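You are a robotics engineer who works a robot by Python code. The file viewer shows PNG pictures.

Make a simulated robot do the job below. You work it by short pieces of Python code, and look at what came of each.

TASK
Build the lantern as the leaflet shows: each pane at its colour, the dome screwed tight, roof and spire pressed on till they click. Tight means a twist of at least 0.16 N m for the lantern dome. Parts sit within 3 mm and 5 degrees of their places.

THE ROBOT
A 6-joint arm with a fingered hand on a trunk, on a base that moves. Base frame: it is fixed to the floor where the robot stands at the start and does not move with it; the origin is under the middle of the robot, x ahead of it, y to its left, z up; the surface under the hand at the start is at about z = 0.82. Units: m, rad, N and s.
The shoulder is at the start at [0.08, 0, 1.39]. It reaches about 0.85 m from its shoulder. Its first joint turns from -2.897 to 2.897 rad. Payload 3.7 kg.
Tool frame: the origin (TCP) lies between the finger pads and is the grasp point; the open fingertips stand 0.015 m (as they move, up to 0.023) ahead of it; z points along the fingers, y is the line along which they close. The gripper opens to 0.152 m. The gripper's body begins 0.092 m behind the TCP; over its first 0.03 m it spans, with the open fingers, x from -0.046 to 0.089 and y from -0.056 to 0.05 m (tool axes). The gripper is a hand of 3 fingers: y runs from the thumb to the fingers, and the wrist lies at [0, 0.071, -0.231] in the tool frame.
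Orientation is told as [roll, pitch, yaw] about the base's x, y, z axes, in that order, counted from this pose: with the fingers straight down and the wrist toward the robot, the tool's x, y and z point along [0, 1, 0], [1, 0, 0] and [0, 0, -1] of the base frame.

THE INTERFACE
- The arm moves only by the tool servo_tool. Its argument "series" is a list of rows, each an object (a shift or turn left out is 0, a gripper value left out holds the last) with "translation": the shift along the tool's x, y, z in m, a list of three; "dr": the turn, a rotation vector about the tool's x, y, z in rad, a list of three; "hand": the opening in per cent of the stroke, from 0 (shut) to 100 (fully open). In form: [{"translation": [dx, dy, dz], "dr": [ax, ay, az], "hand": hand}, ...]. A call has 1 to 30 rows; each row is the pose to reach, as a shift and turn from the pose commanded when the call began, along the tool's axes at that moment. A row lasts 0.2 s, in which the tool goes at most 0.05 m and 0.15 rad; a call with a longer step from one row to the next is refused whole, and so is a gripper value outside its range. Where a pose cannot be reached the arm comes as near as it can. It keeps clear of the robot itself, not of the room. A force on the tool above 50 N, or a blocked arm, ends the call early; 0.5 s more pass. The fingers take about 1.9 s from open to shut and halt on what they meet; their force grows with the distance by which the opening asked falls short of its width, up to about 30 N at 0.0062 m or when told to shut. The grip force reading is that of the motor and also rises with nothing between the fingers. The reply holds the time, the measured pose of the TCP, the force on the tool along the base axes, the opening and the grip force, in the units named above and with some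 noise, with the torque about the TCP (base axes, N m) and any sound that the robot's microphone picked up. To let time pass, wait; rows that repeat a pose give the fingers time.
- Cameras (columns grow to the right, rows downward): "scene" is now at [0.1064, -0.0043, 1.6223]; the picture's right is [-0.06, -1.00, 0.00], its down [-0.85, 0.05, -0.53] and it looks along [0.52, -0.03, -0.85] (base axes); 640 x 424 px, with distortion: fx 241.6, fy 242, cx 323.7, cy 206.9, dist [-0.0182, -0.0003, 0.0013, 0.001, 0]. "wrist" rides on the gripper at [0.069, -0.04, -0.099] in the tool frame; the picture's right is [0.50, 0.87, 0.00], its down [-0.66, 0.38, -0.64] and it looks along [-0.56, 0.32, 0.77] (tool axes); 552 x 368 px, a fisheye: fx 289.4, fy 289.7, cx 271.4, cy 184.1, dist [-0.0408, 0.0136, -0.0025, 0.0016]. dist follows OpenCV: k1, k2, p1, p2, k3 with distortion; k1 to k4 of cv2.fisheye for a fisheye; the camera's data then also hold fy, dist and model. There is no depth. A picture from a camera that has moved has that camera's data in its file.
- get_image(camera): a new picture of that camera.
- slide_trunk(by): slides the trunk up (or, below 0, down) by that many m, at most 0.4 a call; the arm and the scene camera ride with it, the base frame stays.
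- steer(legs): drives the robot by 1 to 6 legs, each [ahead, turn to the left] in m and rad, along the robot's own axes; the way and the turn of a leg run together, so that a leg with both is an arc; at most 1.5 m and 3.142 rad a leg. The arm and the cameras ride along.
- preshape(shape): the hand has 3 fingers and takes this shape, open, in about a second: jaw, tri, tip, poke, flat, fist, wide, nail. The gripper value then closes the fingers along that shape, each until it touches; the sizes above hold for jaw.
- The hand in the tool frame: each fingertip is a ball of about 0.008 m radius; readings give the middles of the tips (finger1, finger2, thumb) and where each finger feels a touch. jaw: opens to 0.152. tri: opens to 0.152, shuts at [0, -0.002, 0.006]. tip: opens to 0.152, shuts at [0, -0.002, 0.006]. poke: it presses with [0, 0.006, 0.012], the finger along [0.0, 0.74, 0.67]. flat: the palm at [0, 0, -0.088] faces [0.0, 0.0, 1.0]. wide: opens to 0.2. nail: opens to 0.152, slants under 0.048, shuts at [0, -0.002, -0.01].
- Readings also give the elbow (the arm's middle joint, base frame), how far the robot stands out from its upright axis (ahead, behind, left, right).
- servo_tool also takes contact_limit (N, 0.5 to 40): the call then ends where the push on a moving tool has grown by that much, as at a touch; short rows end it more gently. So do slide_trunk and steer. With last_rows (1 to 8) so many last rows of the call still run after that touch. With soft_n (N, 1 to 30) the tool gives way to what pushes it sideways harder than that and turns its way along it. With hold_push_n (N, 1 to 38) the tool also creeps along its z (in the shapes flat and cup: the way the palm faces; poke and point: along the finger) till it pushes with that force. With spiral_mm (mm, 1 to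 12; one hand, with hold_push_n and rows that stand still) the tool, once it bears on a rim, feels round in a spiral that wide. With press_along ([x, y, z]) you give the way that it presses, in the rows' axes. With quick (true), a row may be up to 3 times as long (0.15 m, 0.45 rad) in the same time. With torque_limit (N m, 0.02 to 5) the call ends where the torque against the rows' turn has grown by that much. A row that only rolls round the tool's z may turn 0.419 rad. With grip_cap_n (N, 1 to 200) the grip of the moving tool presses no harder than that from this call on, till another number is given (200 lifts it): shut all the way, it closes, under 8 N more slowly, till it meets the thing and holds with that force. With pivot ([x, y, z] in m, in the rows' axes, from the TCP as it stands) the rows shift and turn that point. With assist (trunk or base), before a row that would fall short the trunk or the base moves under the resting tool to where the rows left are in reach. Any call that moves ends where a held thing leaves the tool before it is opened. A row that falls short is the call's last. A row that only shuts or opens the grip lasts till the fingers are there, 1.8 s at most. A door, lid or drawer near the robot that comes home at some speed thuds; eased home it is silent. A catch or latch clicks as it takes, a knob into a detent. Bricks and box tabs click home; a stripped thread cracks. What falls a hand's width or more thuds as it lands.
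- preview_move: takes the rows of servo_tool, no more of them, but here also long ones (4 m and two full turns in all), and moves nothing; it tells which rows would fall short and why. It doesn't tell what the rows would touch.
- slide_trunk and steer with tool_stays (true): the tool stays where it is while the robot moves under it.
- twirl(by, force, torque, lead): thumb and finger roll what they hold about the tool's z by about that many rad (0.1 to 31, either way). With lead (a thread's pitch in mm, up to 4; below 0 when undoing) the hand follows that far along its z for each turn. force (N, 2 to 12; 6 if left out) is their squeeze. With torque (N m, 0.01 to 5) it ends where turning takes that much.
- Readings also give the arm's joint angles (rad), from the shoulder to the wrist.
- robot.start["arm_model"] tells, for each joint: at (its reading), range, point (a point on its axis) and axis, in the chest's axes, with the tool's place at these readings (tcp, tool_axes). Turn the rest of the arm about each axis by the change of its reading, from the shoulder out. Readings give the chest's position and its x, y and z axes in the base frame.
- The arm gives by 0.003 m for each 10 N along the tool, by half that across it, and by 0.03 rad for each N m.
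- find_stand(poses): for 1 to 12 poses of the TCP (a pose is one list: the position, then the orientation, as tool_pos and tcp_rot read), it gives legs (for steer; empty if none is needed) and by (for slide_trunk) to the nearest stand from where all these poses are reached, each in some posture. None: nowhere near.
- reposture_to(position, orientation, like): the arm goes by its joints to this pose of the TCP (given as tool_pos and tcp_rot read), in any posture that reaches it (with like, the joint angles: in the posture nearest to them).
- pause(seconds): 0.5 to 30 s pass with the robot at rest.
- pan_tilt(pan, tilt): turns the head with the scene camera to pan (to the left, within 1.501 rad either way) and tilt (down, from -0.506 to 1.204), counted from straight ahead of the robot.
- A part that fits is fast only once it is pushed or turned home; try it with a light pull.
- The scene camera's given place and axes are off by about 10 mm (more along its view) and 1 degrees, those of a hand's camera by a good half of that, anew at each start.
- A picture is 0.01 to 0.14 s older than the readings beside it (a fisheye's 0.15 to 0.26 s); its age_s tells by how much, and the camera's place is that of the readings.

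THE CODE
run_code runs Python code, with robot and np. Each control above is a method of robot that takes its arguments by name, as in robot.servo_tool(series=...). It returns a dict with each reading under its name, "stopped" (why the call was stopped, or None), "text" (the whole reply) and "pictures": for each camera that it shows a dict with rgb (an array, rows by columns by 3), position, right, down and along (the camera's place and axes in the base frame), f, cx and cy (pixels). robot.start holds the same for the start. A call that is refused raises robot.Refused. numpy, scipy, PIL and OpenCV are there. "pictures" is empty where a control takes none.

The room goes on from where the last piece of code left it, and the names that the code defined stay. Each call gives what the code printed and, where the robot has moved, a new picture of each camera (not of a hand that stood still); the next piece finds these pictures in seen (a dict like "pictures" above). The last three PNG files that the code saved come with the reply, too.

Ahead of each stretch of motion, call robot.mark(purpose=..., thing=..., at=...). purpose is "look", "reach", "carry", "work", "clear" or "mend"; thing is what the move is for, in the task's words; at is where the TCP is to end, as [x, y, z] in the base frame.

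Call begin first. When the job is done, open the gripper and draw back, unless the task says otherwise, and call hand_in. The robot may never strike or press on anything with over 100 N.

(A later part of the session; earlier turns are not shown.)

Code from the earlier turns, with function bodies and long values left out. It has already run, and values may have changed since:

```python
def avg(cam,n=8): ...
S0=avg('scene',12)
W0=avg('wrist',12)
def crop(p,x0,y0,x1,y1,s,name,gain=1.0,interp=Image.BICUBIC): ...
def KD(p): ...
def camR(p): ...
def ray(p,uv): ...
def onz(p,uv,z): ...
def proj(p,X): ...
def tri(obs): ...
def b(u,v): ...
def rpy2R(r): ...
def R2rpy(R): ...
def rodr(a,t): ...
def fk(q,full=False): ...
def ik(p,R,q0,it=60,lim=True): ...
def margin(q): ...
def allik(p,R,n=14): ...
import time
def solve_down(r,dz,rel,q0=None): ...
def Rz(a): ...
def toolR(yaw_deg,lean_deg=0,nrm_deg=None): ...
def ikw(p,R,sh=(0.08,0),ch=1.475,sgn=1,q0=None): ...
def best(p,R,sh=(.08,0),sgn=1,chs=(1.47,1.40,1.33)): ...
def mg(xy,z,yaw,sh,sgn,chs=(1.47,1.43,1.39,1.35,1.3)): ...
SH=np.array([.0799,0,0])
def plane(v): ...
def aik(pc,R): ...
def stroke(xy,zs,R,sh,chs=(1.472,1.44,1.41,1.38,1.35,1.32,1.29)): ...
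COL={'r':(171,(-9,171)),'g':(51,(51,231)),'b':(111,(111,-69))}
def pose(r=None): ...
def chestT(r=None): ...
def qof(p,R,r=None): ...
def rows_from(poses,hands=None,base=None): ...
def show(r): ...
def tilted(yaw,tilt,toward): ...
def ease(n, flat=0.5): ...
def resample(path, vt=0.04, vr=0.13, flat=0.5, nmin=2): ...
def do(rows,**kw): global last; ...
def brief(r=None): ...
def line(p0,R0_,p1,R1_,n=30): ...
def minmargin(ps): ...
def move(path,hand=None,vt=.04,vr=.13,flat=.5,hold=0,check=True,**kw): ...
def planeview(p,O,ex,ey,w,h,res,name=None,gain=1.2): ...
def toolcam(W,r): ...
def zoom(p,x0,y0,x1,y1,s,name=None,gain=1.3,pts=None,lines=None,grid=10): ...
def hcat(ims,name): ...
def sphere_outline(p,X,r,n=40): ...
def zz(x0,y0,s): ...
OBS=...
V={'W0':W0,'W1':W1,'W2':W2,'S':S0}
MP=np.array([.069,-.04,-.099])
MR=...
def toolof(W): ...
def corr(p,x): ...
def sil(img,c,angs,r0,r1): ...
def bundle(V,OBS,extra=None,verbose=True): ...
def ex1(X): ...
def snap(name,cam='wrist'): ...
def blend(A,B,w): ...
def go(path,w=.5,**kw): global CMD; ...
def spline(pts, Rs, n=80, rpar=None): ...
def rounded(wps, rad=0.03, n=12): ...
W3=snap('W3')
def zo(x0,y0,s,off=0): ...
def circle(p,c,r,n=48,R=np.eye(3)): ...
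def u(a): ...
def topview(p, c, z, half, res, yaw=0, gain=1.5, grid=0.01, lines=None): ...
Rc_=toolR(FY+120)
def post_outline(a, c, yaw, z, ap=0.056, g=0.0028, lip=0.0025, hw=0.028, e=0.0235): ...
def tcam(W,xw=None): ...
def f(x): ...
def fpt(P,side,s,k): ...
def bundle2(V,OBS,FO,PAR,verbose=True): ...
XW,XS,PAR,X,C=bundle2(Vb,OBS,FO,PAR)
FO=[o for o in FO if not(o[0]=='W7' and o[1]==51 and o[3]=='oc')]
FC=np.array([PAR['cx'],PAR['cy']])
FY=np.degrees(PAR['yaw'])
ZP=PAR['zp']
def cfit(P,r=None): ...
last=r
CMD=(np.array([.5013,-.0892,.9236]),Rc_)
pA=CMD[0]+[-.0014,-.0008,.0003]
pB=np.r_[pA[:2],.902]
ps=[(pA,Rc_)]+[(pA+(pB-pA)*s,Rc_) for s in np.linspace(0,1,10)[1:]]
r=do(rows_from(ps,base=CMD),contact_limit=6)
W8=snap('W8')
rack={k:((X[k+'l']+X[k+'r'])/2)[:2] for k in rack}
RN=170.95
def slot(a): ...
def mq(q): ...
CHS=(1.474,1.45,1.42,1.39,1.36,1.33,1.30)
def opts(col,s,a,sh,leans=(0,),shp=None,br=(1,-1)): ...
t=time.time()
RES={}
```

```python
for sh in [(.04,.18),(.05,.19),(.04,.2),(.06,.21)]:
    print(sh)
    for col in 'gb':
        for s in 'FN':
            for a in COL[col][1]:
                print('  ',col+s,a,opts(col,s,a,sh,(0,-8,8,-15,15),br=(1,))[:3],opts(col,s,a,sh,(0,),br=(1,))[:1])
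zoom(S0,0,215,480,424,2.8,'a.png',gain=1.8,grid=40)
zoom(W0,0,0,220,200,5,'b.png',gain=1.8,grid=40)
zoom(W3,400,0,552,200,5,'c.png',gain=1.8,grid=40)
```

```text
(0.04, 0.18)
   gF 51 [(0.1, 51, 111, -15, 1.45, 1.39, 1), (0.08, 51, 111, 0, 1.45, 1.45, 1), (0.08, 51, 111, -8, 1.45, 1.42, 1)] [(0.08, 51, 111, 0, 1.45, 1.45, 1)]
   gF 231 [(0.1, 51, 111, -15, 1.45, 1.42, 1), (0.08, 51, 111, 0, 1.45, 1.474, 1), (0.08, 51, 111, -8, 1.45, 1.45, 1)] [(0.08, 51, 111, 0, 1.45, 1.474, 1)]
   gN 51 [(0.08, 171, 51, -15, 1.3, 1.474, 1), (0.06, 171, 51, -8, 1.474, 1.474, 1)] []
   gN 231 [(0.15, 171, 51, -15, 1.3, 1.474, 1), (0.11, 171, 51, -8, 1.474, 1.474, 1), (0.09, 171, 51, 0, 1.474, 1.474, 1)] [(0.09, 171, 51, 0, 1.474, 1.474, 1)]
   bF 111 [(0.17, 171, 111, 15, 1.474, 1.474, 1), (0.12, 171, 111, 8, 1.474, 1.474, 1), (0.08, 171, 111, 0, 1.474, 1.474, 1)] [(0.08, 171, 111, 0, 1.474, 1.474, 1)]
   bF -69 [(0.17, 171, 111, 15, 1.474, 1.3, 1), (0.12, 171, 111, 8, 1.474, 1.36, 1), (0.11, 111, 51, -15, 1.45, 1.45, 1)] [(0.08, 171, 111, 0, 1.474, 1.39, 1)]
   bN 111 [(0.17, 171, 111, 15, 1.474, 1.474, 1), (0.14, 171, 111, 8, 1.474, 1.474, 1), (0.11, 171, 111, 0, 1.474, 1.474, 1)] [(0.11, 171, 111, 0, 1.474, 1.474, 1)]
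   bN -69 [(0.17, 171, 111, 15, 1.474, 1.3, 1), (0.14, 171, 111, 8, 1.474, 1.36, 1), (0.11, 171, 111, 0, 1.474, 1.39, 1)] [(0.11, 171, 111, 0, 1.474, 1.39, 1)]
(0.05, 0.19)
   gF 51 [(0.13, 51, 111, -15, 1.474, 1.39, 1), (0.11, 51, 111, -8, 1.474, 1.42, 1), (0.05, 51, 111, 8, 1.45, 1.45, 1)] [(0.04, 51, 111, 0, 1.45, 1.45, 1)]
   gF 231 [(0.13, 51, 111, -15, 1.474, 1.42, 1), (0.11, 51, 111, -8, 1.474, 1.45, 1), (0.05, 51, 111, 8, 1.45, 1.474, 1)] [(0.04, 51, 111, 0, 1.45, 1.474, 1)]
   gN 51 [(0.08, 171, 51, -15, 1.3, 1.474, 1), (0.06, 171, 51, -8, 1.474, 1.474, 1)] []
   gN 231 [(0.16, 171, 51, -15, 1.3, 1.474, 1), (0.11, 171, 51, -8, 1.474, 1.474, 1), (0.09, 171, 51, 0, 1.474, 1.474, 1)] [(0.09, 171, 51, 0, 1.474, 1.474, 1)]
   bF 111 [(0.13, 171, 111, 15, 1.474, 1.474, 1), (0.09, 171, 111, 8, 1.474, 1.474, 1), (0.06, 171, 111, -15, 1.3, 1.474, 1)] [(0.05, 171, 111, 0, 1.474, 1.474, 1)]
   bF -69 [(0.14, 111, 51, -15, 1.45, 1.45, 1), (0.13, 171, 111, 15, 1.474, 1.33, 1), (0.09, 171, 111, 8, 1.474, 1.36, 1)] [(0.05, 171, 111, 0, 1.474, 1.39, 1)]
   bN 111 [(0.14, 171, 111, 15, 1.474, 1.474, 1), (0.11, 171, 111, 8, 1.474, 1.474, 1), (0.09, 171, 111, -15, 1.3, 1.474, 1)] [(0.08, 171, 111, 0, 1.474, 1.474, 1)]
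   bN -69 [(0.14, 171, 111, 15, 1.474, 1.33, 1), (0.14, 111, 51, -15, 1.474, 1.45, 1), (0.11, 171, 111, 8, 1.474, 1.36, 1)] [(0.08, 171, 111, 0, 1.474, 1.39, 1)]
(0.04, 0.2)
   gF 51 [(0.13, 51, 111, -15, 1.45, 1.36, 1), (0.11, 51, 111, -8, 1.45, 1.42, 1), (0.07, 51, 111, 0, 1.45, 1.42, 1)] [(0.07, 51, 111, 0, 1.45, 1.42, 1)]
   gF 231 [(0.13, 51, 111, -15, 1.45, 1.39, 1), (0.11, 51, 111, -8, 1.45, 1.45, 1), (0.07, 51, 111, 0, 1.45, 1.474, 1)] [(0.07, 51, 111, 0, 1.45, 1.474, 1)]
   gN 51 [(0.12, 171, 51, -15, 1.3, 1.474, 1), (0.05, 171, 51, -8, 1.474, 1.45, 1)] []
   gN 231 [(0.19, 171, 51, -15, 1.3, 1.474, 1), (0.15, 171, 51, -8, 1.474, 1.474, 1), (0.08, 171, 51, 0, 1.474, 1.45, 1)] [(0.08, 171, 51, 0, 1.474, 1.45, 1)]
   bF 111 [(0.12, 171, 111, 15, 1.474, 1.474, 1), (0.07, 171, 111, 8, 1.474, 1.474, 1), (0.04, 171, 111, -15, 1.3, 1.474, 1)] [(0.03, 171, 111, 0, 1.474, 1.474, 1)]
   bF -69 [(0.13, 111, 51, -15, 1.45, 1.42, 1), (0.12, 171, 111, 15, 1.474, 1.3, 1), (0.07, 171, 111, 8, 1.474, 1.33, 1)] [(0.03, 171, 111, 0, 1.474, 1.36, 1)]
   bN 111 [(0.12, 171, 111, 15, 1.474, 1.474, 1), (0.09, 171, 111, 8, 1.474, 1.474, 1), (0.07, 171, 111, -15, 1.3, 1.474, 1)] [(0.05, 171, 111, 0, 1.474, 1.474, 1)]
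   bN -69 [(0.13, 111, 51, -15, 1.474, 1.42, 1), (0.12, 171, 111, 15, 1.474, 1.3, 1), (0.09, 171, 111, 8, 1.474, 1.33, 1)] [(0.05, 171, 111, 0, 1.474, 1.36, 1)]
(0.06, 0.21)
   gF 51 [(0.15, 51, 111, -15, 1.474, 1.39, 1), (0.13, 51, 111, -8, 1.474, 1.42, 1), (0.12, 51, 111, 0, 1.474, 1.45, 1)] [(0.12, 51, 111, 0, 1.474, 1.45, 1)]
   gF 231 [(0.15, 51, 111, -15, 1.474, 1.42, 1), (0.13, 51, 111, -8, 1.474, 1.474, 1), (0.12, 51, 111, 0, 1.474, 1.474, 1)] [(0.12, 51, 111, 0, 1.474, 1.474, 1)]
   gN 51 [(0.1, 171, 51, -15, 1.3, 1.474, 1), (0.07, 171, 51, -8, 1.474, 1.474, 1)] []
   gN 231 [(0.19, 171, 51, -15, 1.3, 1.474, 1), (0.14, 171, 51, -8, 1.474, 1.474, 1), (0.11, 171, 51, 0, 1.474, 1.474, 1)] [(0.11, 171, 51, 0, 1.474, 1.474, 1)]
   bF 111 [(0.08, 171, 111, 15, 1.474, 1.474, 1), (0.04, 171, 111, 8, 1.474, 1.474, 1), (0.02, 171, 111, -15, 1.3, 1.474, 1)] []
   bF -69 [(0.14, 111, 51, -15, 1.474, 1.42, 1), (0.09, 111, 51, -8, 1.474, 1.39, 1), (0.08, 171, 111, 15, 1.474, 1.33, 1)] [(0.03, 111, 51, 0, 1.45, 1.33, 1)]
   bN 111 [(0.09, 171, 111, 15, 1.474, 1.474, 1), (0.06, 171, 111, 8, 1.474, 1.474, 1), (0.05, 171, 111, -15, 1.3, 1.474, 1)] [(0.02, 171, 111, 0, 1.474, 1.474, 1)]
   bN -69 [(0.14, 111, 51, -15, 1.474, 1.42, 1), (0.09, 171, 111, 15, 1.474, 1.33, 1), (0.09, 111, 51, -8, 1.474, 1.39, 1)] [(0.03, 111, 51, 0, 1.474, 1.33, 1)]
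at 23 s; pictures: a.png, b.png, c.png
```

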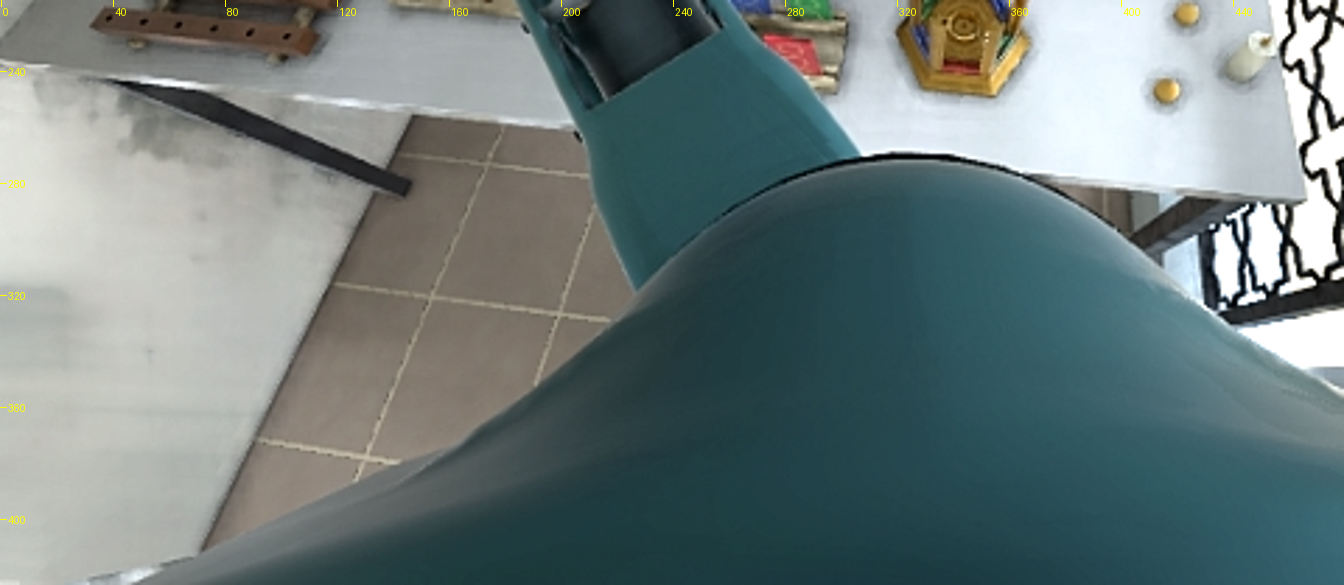

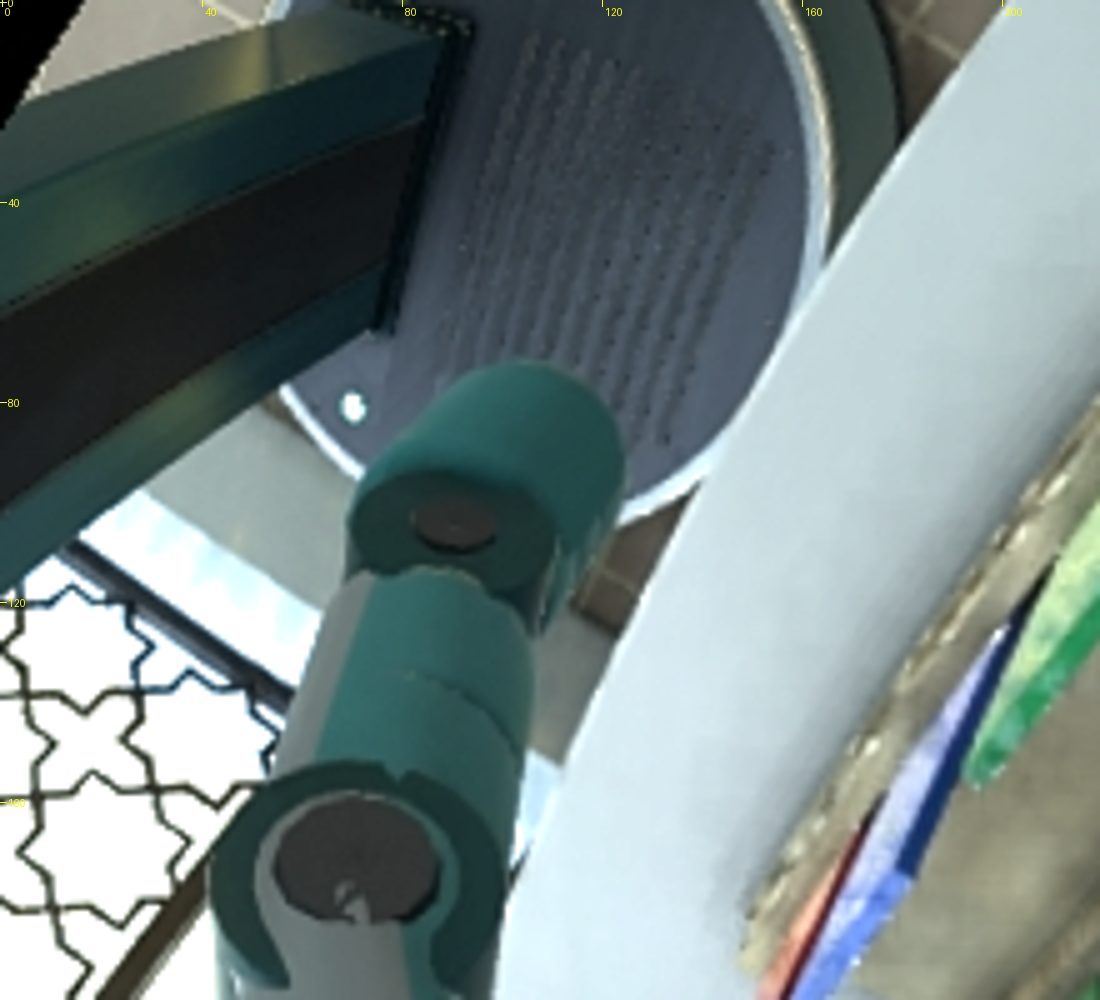

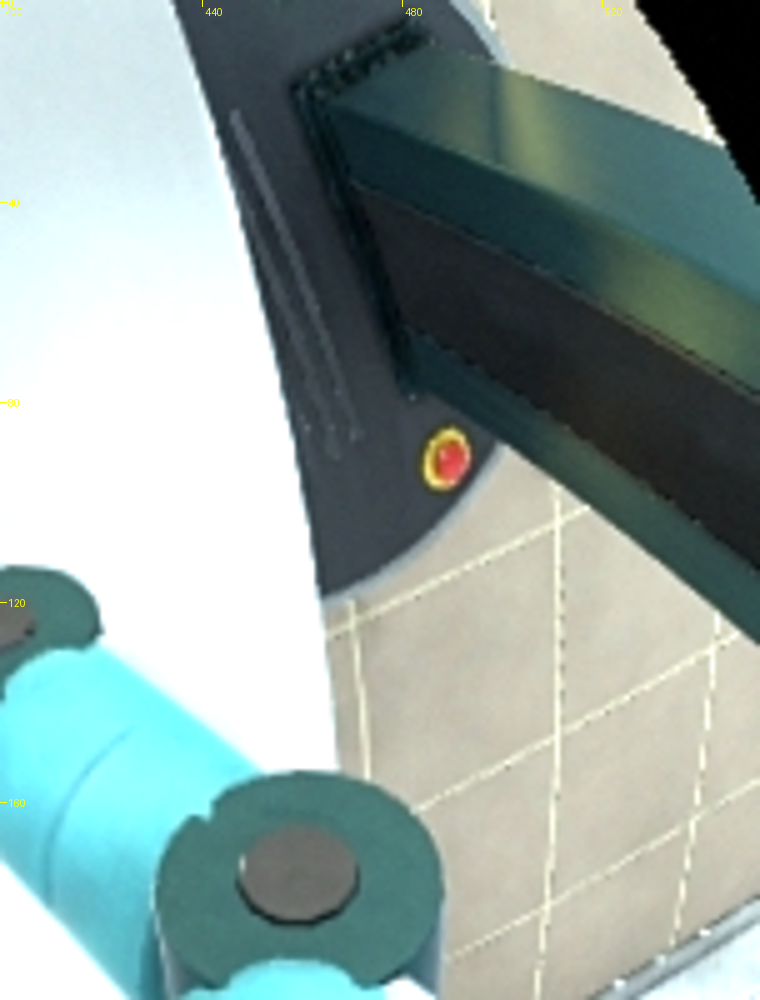

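```python
def test_heading(h,shn,targets):
    bc=np.array(shn)-.08*u(h)
    for p,R in targets:
        Rh=Rz(-np.radians(h));p_=Rh@(np.array(p)-np.r_[bc,0]);R_=Rh@R
        qt=qof(p_,R_);qs=np.array(last['joint angles']);c,Rc=chestT()
        if qt is None: print('none');continue
        ps=[]
        for s in np.linspace(0,1,13)[1:]:
            x,Rx=fk(qs+(qt-qs)*s);ps.append((x+c,Rx))
        print(h,np.round(qt,2),robot.preview_move(series=rows_from(ps))['text'].split('\n')[0][:250])
tg=[(np.r_[slot(171),1.087],toolR(111)),(np.r_[slot(231),1.087],toolR(51)),(np.r_[slot(171),.968],toolR(111)),(np.r_[rack['bF'],.94],toolR(171)),(np.r_[rack['gN'],1.0],toolR(171))]
test_heading(77.5,(.04,.18),tg)
```

```text
77.5 [ 1.82  0.5   0.    1.7  -0.45 -1.63 -2.57] every row is in reach
77.5 [ 1.85  0.83  0.    1.05 -0.74 -1.92 -1.64] every row is in reach
77.5 [ 1.82  0.4   0.    1.4  -0.47 -1.27 -2.39] every row is in reach
77.5 [ 1.31  0.41  0.    1.27 -0.15 -1.   -2.91] every row is in reach
77.5 [ 1.06  0.28  0.    1.71 -0.29 -1.35 -2.72] every row is in reach
at 23 s; pictures: scene, wrist
```

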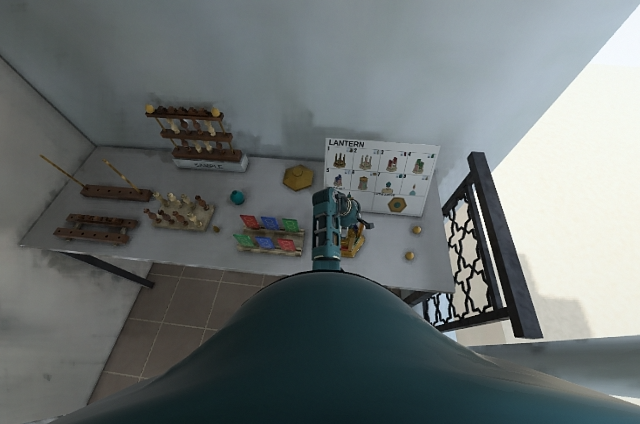

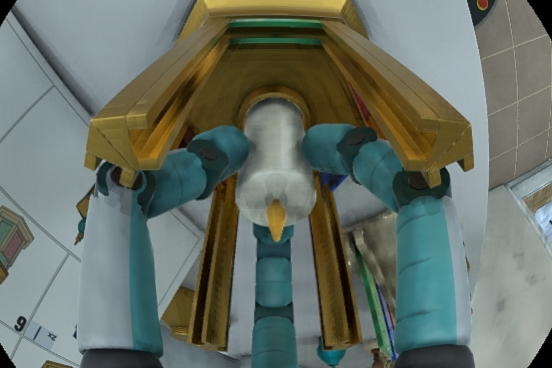

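```python
CMD=(np.array([.5,-.0895,.9113]),Rc_)
robot.mark(purpose='clear',thing='candle',at=[.5,-.09,1.02])
r=do([{'hand':30}]);brief(r)
path=line(*CMD,np.array([.5,-.0895,1.02]),Rc_)
go(path,vt=.025)
W9=snap('W9');C['W9']=corr(W9,XW);print(last['fingertips'])
zoom(W9,150,0,400,250,5,'a.png',gain=1.3,lines=[circle(C['W9'],np.r_[FC,.9225],.0165)]+[proj(C['W9'],l) for a in range(21,360,60) for l in post_outline(a,FC,FY,ZP,PAR['ap'],PAR['g'])])
```

```text
t 24.4 stop None pos [ 0.4991 -0.0899  0.9102] rpy [  0.    -0.06 110.81] F [0.0, 0.6, 0.4] T [-0.03, 0.02, -0.01] w 0.0446 g 0.1 
  q [0.061, 0.291, 0.0, 1.351, -0.642, -1.361, -1.948] chest [-0.0004, 0.0001, 1.4746] {'mean force': [0.13, -0.01, 0.83], "joints allow a turn about the tool's z of": [5.061, -0.873]}
t 26.1 stop None pos [ 0.4993 -0.0899  1.0202] rpy [  0.     0.06 110.81] F [0.2, -1.3, 0.4] T [-0.01, 0.0, -0.02] w 0.0448 g 0.0 
  q [0.063, 0.335, 0.0, 1.702, -0.63, -1.679, -2.183] chest [-0.0002, 0.0001, 1.4746] {"joints allow a turn about the tool's z of": [0.524, -0.873]}
   err mm [-0.7 -0.4  0.2] deg [-0.05 -0.02  0.03]
[[0.0258, 0.0147, 0.0063], [-0.0269, 0.0147, 0.0057], [0.0001, -0.0311, 0.0051]]
at 26 s; pictures: scene, wrist, a.png
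```

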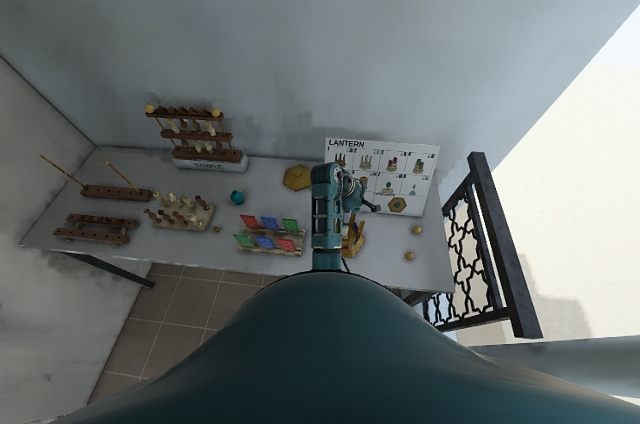

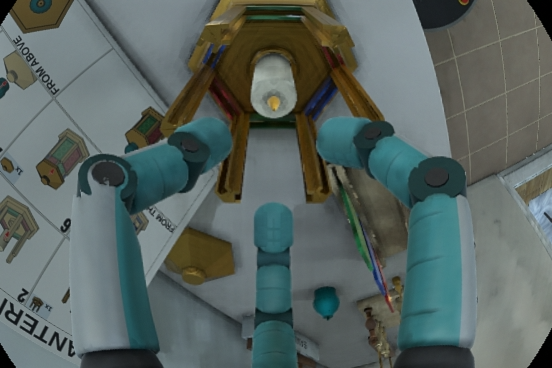

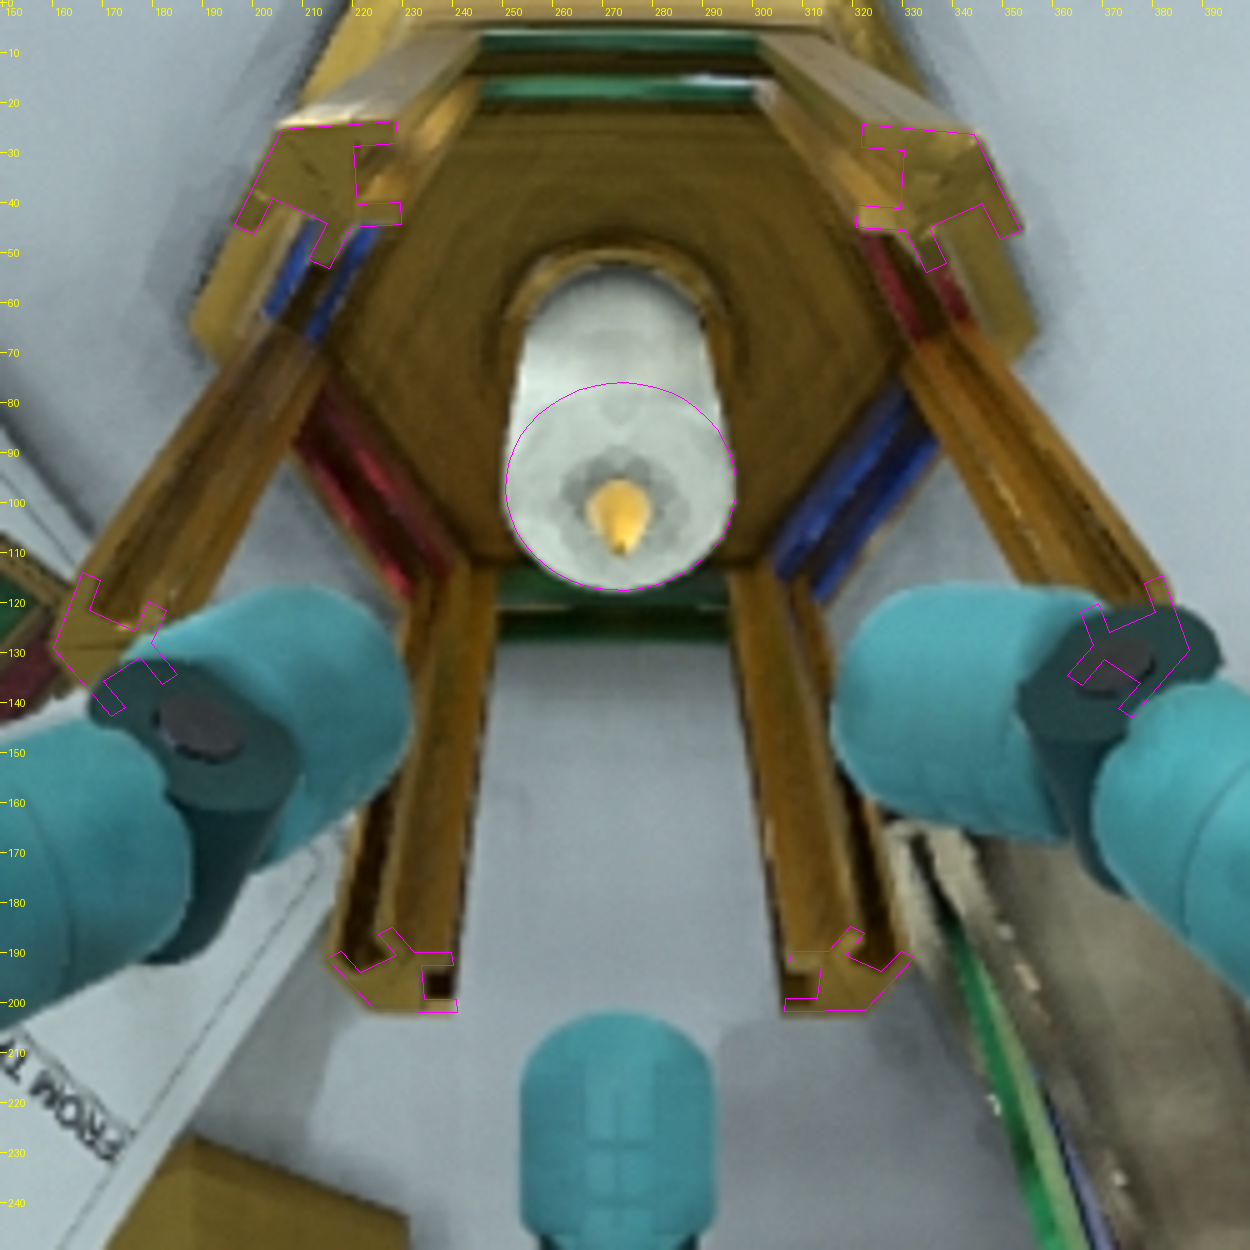

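```python
robot.mark(purpose='reach',thing='red pane',at=[*rack['rN'],.94])
r=robot.steer(legs=[[0,float(np.radians(77.5))],[.105,0]],tool_stays=True);last=r;print(r['text'])
c,Rc=chestT();print('shoulder',c+Rc@SH)
W10=snap('W10');C['W10']=corr(W10,XW)
zoom(W10,150,0,400,250,5,'a.png',gain=1.3,lines=[circle(C['W10'],np.r_[FC,.9225],.0165)]+[proj(C['W10'],l) for a in range(21,360,60) for l in post_outline(a,FC,FY,ZP,PAR['ap'],PAR['g'])])
```

```text
t: 39.6
tool_pos: [0.5006, -0.091, 1.0195]
tcp_rot: [0.001, 0.001, 1.933]
ft_force: [0.4, 1.0, -0.6]
wrist_torque: [-0.03, -0.02, 0.0]
gripper_width: 0.0448
grip_force: 0.0
shape: jaw
fingertips: [[0.0258, 0.0147, 0.0063], [-0.0269, 0.0147, 0.0057], [0.0001, -0.0311, 0.0051]]
joint angles: [1.784, 0.586, 0.0, 1.272, -0.476, -1.344, -2.391]
elbow: [0.2387, 0.0847, 1.2106]
trunk travel left (down, up): [-0.835, 0.005]
robot x, y, heading: [0.0229, 0.0998, 1.349]
stands out: [0.268, 0.268, 0.304, 0.559]
chest position: [0.0229, 0.1001, 1.4744]
chest axes: [[0.2266, 0.974, 0.0001], [-0.974, 0.2266, 0.0002], [0.0002, -0.0001, 1.0]]
head pan, tilt: [-0.059, 1.018]
shoulder [0.041  0.1779 1.4744]
at 40 s; pictures: scene, wrist, a.png
```

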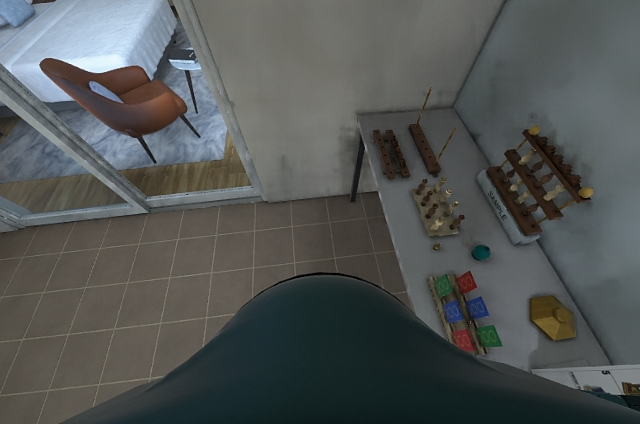

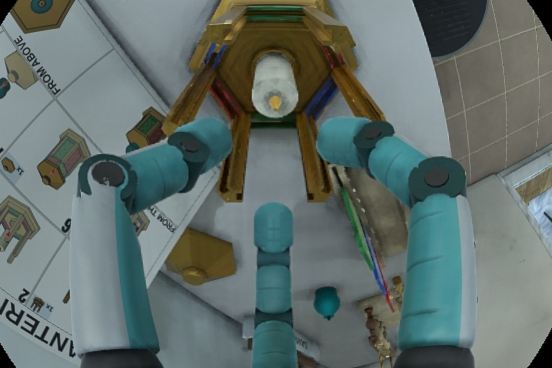

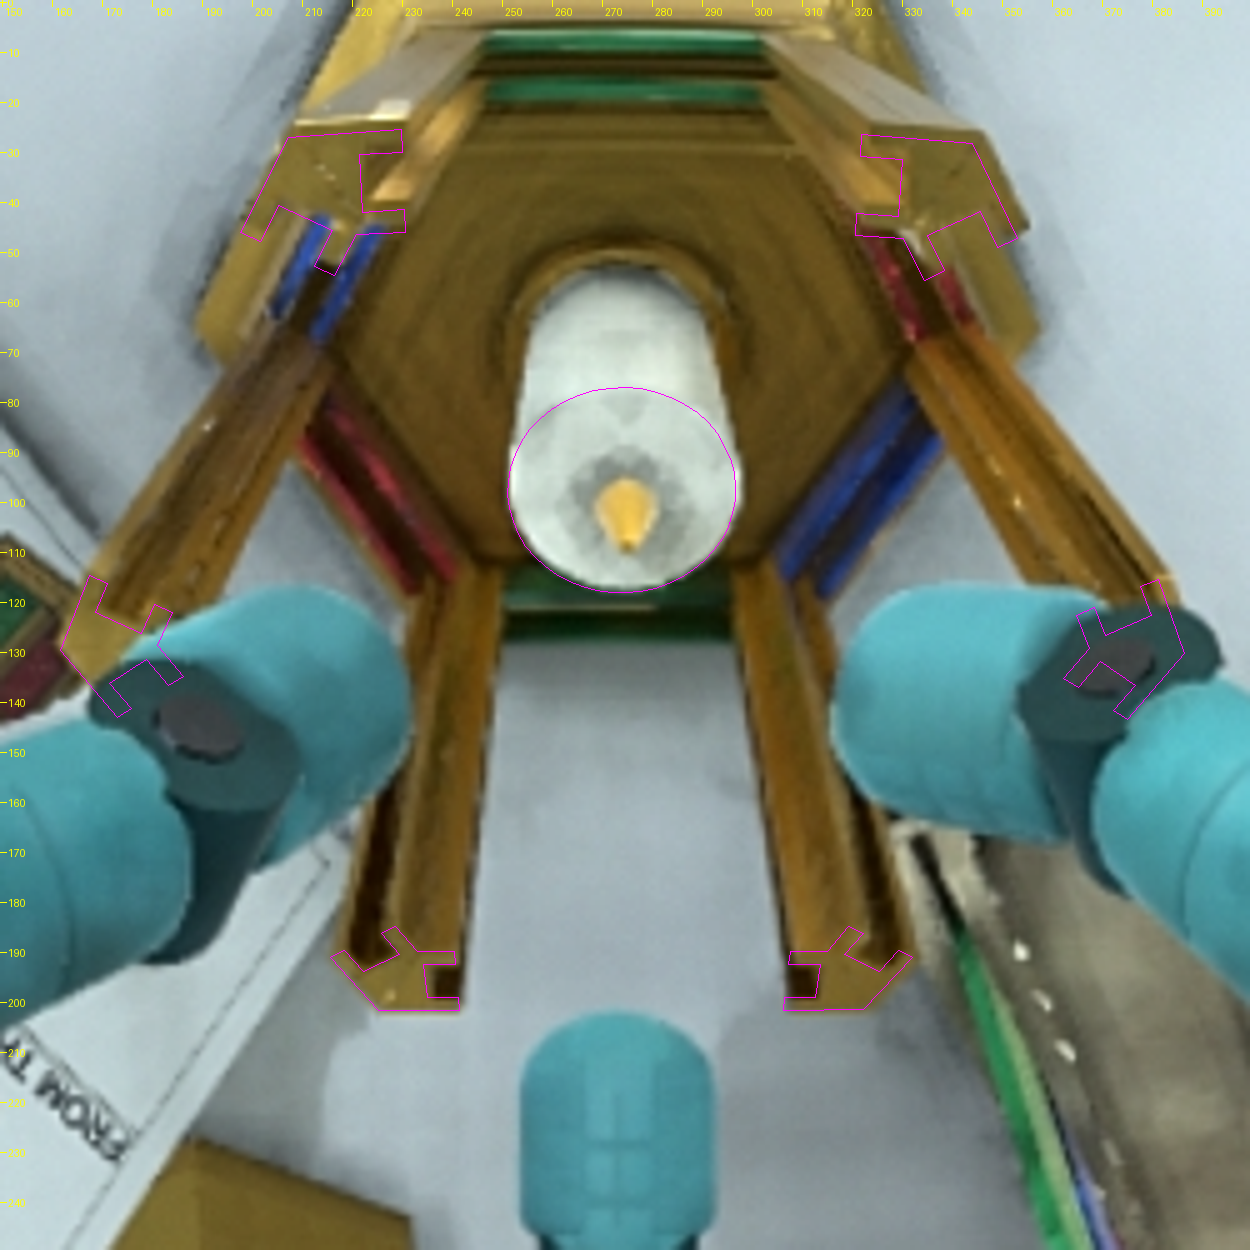

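```python
c,Rc=chestT();sh=(c+Rc@SH)[:2]
def table(xy,zs,R): return [round(float(stroke(xy,zs,R,sh,(ch,))[0]),2) for ch in CHS]
print(CHS)
for k,y in (('rN',111),('rF',111),('gF',51),('gN',171),('bF',171),('bN',171)): print('pick',k,table(rack[k],(.94,.965),toolR(y)))
for a,y in ((171,111),(-9,111),(51,111),(231,111),(231,51),(51,51),(111,111),(-69,111)): print('place',a,y,table(slot(a),(.968,1.087),toolR(y)))
```

```text
(1.474, 1.45, 1.42, 1.39, 1.36, 1.33, 1.3)
pick rN [0.42, 0.36, 0.27, 0.19, 0.11, 0.04, -0.04]
pick rF [0.17, 0.26, 0.33, 0.26, 0.19, 0.12, 0.06]
pick gF [-1.0, 0.07, -0.04, -0.13, -0.21, -0.27, -0.33]
pick gN [0.32, 0.29, 0.26, 0.23, 0.2, 0.17, 0.15]
pick bF [0.08, 0.07, 0.05, 0.04, 0.03, 0.02, 0.0]
pick bN [0.11, 0.1, 0.08, 0.06, 0.04, 0.03, 0.01]
place 171 111 [0.37, 0.3, 0.22, 0.14, 0.07, 0.0, -0.06]
place -9 111 [0.13, 0.22, 0.29, 0.34, 0.35, 0.3, 0.25]
place 51 111 [0.34, 0.39, 0.34, 0.27, 0.21, 0.15, 0.1]
place 231 111 [0.41, 0.39, 0.34, 0.27, 0.2, 0.14, 0.08]
place 231 51 [0.08, 0.03, -0.03, -0.09, -0.13, -0.17, -0.21]
place 51 51 [-1.0, -1.0, -0.06, -0.11, -0.16, -0.2, -0.24]
place 111 111 [0.35, 0.29, 0.21, 0.14, 0.07, 0.01, -0.05]
place -69 111 [0.22, 0.28, 0.34, 0.39, 0.35, 0.29, 0.24]
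at 40 s; pictures: none, as the robot has not moved
```

```python
r=robot.pan_tilt(pan=-1.5,tilt=1.018);last=r
CMD=blend(blend(CMD,pose(),.6),toolof(W10),.3)
PW,PT_,PH=.0533,.004,.116;PZ=.9434
def pane_edges(c_,Rp):
    # c_: top centre; Rp columns: normal, along, up
    n,t,z=Rp.T;K=[[c_+sn*PT_/2*n+st*PW/2*t-h*z for sn,st in ((1,1),(1,-1),(-1,-1),(-1,1))] for h in (0,PH)]
    K=np.array(K);E=[(K[j,i],K[j,(i+1)%4]) for j in (0,1) for i in range(4)]+[(K[0,i],K[1,i]) for i in range(4)]
    return [np.linspace(a,b_,10) for a,b_ in E]
def Rn(a): return np.array([np.r_[u(a),0],np.r_[u(a+90),0],[0,0,1.]]).T
def grasp_pos(k,single,z): return np.r_[rack[k]-.0032*u(single),z]
Rg=toolR(RN-60)
path=rounded([CMD,(grasp_pos('rN',RN,1.015),Rg),(grasp_pos('rN',RN,.972),Rg)],.04);print(minmargin(path))
go(path,hand=lambda s:30-6*s)
def look(name):
    W=snap(name);C[name]=corr(W,XW);return C[name]
c_=look('W11');print(last['fingertips'])
zoom(c_,190,40,360,230,6,'a.png',lines=[proj(c_,e) for e in pane_edges(np.r_[rack['rN'],PZ],Rn(RN))])
```

```text
{'q4': (np.float64(1.27), np.float64(1.7)), 'q6': np.float64(-1.69), 'q7': (np.float64(-2.39), np.float64(-2.03))}
t 43.6 stop None pos [0.4534 0.1195 0.9722] rpy [  0.17   0.06 110.75] F [-0.4, 0.5, -0.4] T [-0.04, 0.01, -0.01] w 0.0355 g 0.1 
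  q [1.326, 0.276, 0.0, 1.606, -0.651, -1.6, -2.032] chest [0.0229, 0.0998, 1.4744] {"joints allow a turn about the tool's z of": [0.698, -0.873]}
   err mm [0.2 0.1 0.2] deg [-0.11  0.14 -0.2 ]
[[0.0229, 0.0129, 0.0067], [-0.0218, 0.0131, 0.007], [-0.0001, -0.0263, 0.0062]]
at 44 s; pictures: scene, wrist, a.png
```

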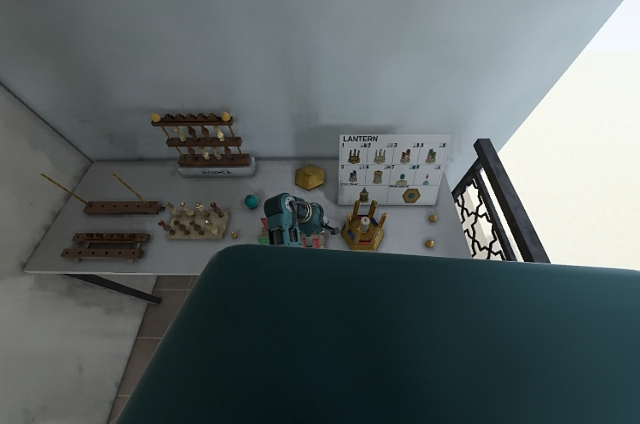

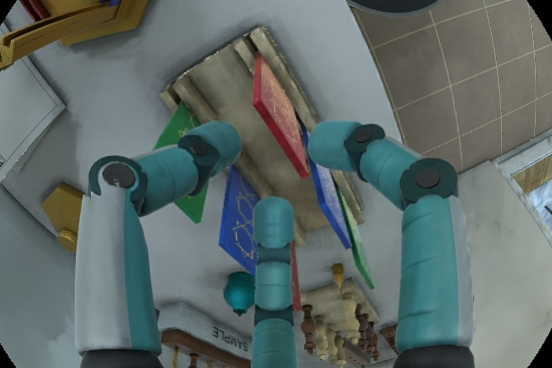

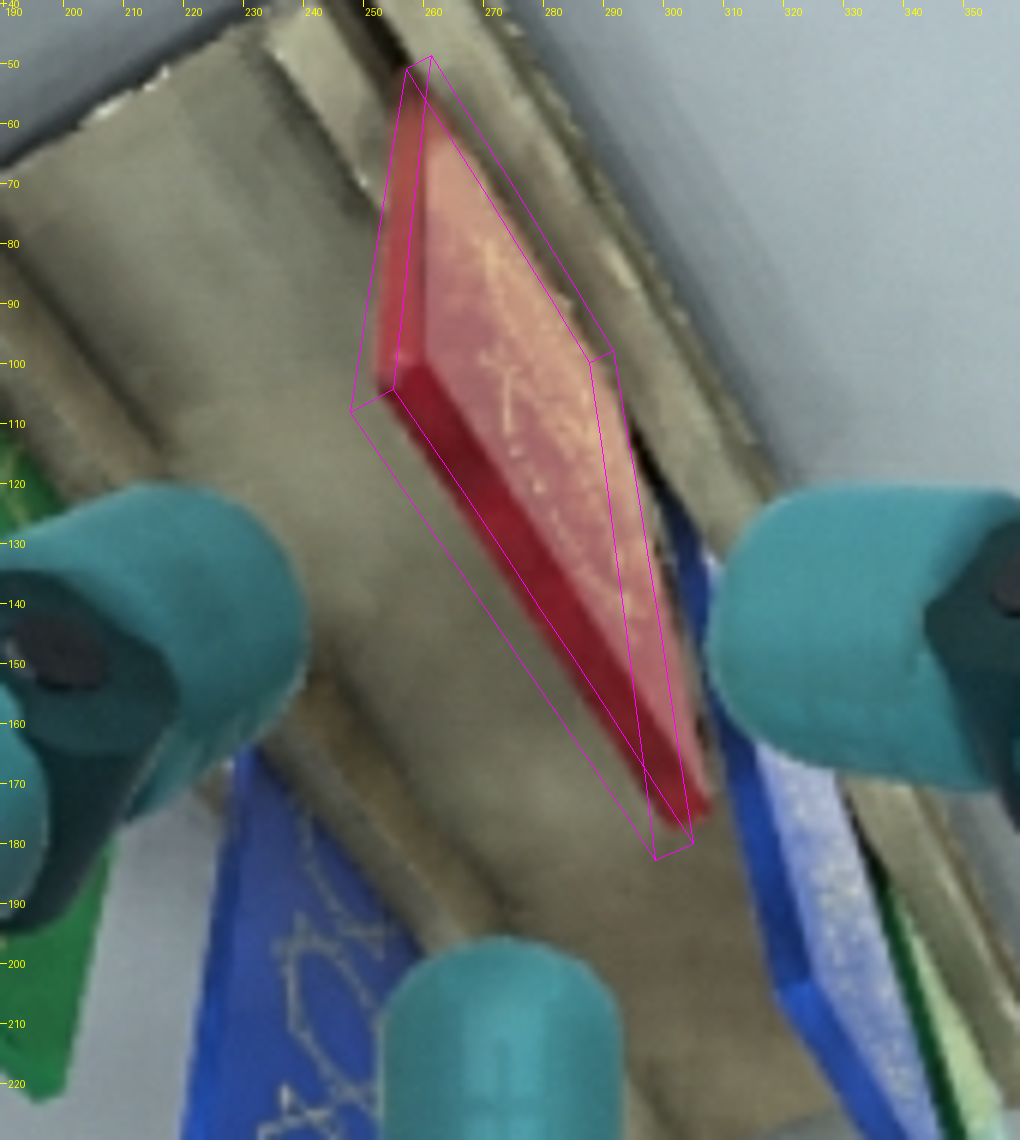

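```python
L=[proj(c_,e) for k in rack for e in pane_edges(np.r_[rack[k],PZ],Rn(RN))[:4]]
zoom(c_,150,80,390,320,5,'a.png',lines=L)
print(toolof(W11:=V['W11'])[0],np.degrees(R2rpy(toolof(W11)[1])))
L=[proj(C['W10'],e) for k in rack for e in pane_edges(np.r_[rack[k],PZ],Rn(RN))[:4]]
zoom(C['W10'],320,160,410,320,7,'b.png',lines=L)
```

```text
[0.4521 0.1181 0.9714] [  0.1903   0.0355 110.6451]
at 44 s; pictures: a.png, b.png
```

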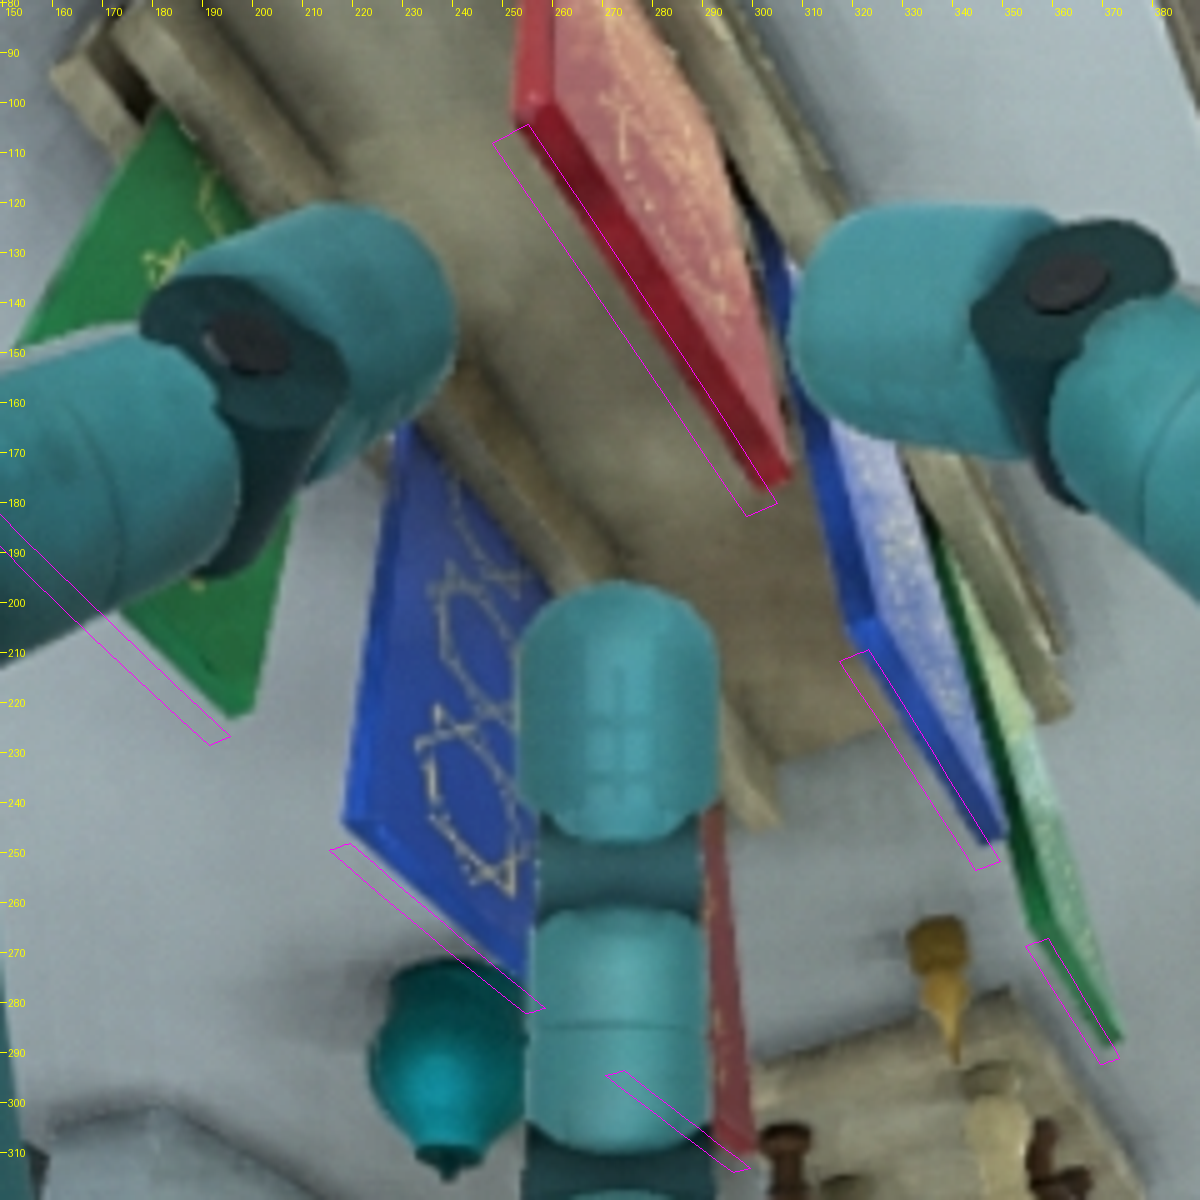

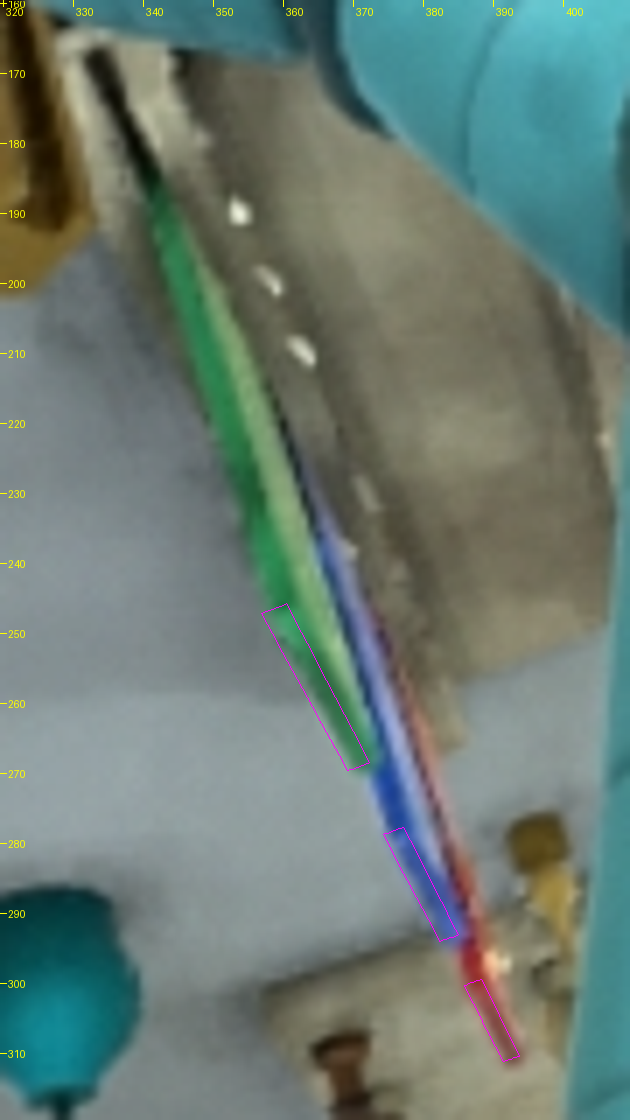

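```python
def withpose(W,P):
    q=dict(W);q['position']=P[0]+P[1]@MP;q['right'],q['down'],q['along']=(P[1]@MR).T;return q
RD={'W0':([0.5,0.3327,1.0446],[-.001,.002,-.001]),'W1':([0.4904,0.1206,1.0604],[-.259,.116,2.172]),'W2':([0.4674,-0.1719,1.0511],np.radians([-5.56,6.02,114.36])),
'W3':([0.4397,-0.4436,0.9547],np.radians([.29,-.23,110.18])),'W4':([0.4341,-0.4425,0.8823],[-.003,0,1.932]),'W5':([0.5001,-0.0875,1.0346],np.radians([-.06,0,110.7])),
'W7':([0.501,-0.0892,0.9236],[0,0,1.934]),'W11':([0.4534,0.1195,0.9722],np.radians([.17,.06,110.75]))}
Vb={'S':S0}
for k,(p,r_) in RD.items():
    Vb[k]=withpose(V[k],blend((np.array(p),rpy2R(r_)),toolof(V[k]),.3))
k11=zo(190,40,6);m11=zo(150,80,5)
OBS['rNr'].append(('W11',k11(402,372)));OBS['rNl'].append(('W11',k11(692,818)))
OBS['bNr'].append(('W11',m11(861,622)));OBS['bNl'].append(('W11',m11(997,838)));OBS['gNl'].append(('W11',m11(1114,1042)))
OBS['gFl'].append(('W11',m11(243,714)));OBS['bFr'].append(('W11',m11(353,820)));OBS['rFl'].append(('W11',m11(748,1152)));OBS['dometop'].append(('W11',m11(450,1160)))
XW,XS,PAR,X,C2=bundle2(Vb,OBS,FO,PAR);C.update(C2)
```

```text
wrist [-0.0016  0.0089 -0.0028 -0.0023 -0.0013 -0.0007] sd [0.0018 0.0019 0.002  0.0004 0.0015 0.0019]
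scene [ 0.0013 -0.0093 -0.0022 -0.0015  0.0056 -0.0103]
ft [ 0.0016 -0.0006  0.0023] cost 55.40186035414294 411
{'cx': 0.4998, 'cy': -0.0893, 'yaw': -0.1581, 'zp': 0.9672, 'ap': 0.0557, 'g': 0.0032, 'lip': 0.0025, 'e': 0.0236, 'hw': 0.0278, 'zs': 0.8593, 'RB': 0.0905, 'zt': 0.8211, 'zr': 0.8577, 'rp': 0.0639, 'cr': 0.0167, 'ch': 0.0733, 'cox': -0.0001, 'coy': 0.0001} -9.059248068928762
S [ 0.     -0.0001 -0.     -0.      0.     -0.    ]
W0 [ 0.0004  0.0004 -0.0017  0.     -0.0009  0.0002]
W1 [-0.0002 -0.0017  0.0016  0.0003 -0.0003  0.0002]
W2 [ 0.0003  0.0002 -0.0002 -0.     -0.0004 -0.0003]
W3 [-0.0009  0.0009  0.0003  0.0006  0.0005 -0.    ]
W4 [ 0.0002 -0.0003 -0.0002 -0.0002 -0.0001 -0.    ]
W5 [ 0.0006 -0.      0.0006 -0.0003  0.0005 -0.0004]
W7 [-0.0003  0.0003 -0.0003  0.0001 -0.0007  0.0014]
W11 [-0.0002 -0.0002 -0.0001 -0.0009  0.0011 -0.003 ]
[('W7', 'oc', [-0.0, 0.2]), ('W7', 'oo', [-0.2, 0.8]), ('W7', 'oi', [0.4, -0.1]), ('W7', 'gb', [-0.1, -0.8]), ('W7', 'io', [-1.0, -0.1]), ('W7', 'ii', [0.3, 0.7]), ('W7', 'oo', [0.4, -1.3]), ('W7', 'oi', [0.4, 0.4]), ('W7', 'oc', [-0.4, 0.5]), ('W7', 'oo', [1.1, -0.0]), ('W7', 'oi', [-0.6, -0.6]), ('W7', 'gb', [0.0, -0.6]), ('W7', 'io', [1.0, -0.4]), ('W7', 'ii', [-1.1, 0.3]), ('W7', 'oo', [-0.4, 0.0]), ('W7', 'oi', [-0.3, -0.0]), ('W7', 'oo', [0.2, 0.5]), ('W7', 'oo', [0.2, -0.3]), ('W7', 'oo', [0.3, 0.0]), ('W7', 'oo', [0.3, 0.7]), ('W5', 'oc', [-0.5, -0.1]), ('W5', 'oc', [0.7, -0.0]), ('W5', 'oc', [-0.6, -0.3]), ('W5', 'oc', [0.0, 0.5]), ('W5', 'oc', [0.0, -0.2]), ('W5', 'oc', [-0.2, 0.2]), ('W5', 'oo', [0.7, 0.4]), ('W5', 'oo', [-0.7, 0.7]), ('W7', 'so', [0.3, 0.4]), ('W7', 'so', [0.4, 0.3]), ('W7', 'si', [-0.6, -0.3]), ('W7', 'si', [-0.1, -0.3]), ('W5', 'so', [0.2, -0.1]), ('W5', 'so', [-0.2, -0.0]), ('W5', 'si', [0.3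, -0.2]), ('W5', 'si', [0.2, -0.2]), ('W5', 'B', [0.1, -2.0]), ('W5', 'B', [0.4, -1.6]), ('W5', 'rim', [0.2, -0.3]), ('W2', 'rim', [-0.1, 0.2]), ('W2', 'B', [-0.2, -0.1]), ('W3', 'B', [-0.2, 0.9]), ('S', 'B', [-0.6, 1.0]), ('W2', 'B', [-0.2, -0.1]), ('W3', 'B', [0.8, 0.7]), ('S', 'B', [-0.9, -0.1]), ('W2', 'B', [0.6, -0.8]), ('W3', 'B', [-0.8, -0.2]), ('W2', 'B', [-0.0, -0.8]), ('S', 'B', [0.1, -0.0]), ('W0', 'B', [-0.9, -0.3]), ('W2', 'pc', [0.6, -0.4]), ('W2', 'pc', [-0.5, 0.9]), ('W2', 'pc', [0.6, -0.7]), ('W2', 'pc', [-0.3, 0.2]), ('W2', 'pc', [-0.0, 1.1]), ('W2', 'pc', [0.1, -0.6])]
gNl [0.478  0.3048 0.9437]
gNr [0.4704 0.2517 0.9436]
bNl [0.4655 0.2258 0.9436]
bNr [0.4577 0.1726 0.9435]
rNl [0.4529 0.1466 0.9438]
rNr [0.4446 0.0937 0.9436]
rFl [0.5576 0.2923 0.9437]
rFr [0.549  0.2393 0.9435]
bFl [0.5449 0.2129 0.9438]
bFr [0.5369 0.16   0.9436]
gFl [0.5323 0.134  0.9438]
gFr [0.5246 0.0808 0.9437]
dometop [0.7081 0.3527 0.8803]
rooftop [0.816  0.0871 0.8661]
hc [ 0.6157 -0.3264  0.8643]
hbr [ 0.5958 -0.3435  0.8344]
hbl [ 0.6016 -0.3043  0.8353]
hl [ 0.6219 -0.2873  0.8637]
htl [ 0.6363 -0.3095  0.8928]
htr [ 0.6304 -0.3487  0.8929]
hr [ 0.6094 -0.3654  0.8639]
ctop [ 0.4344 -0.4424  0.8945]
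at 44 s; pictures: none, as the robot has not moved
```

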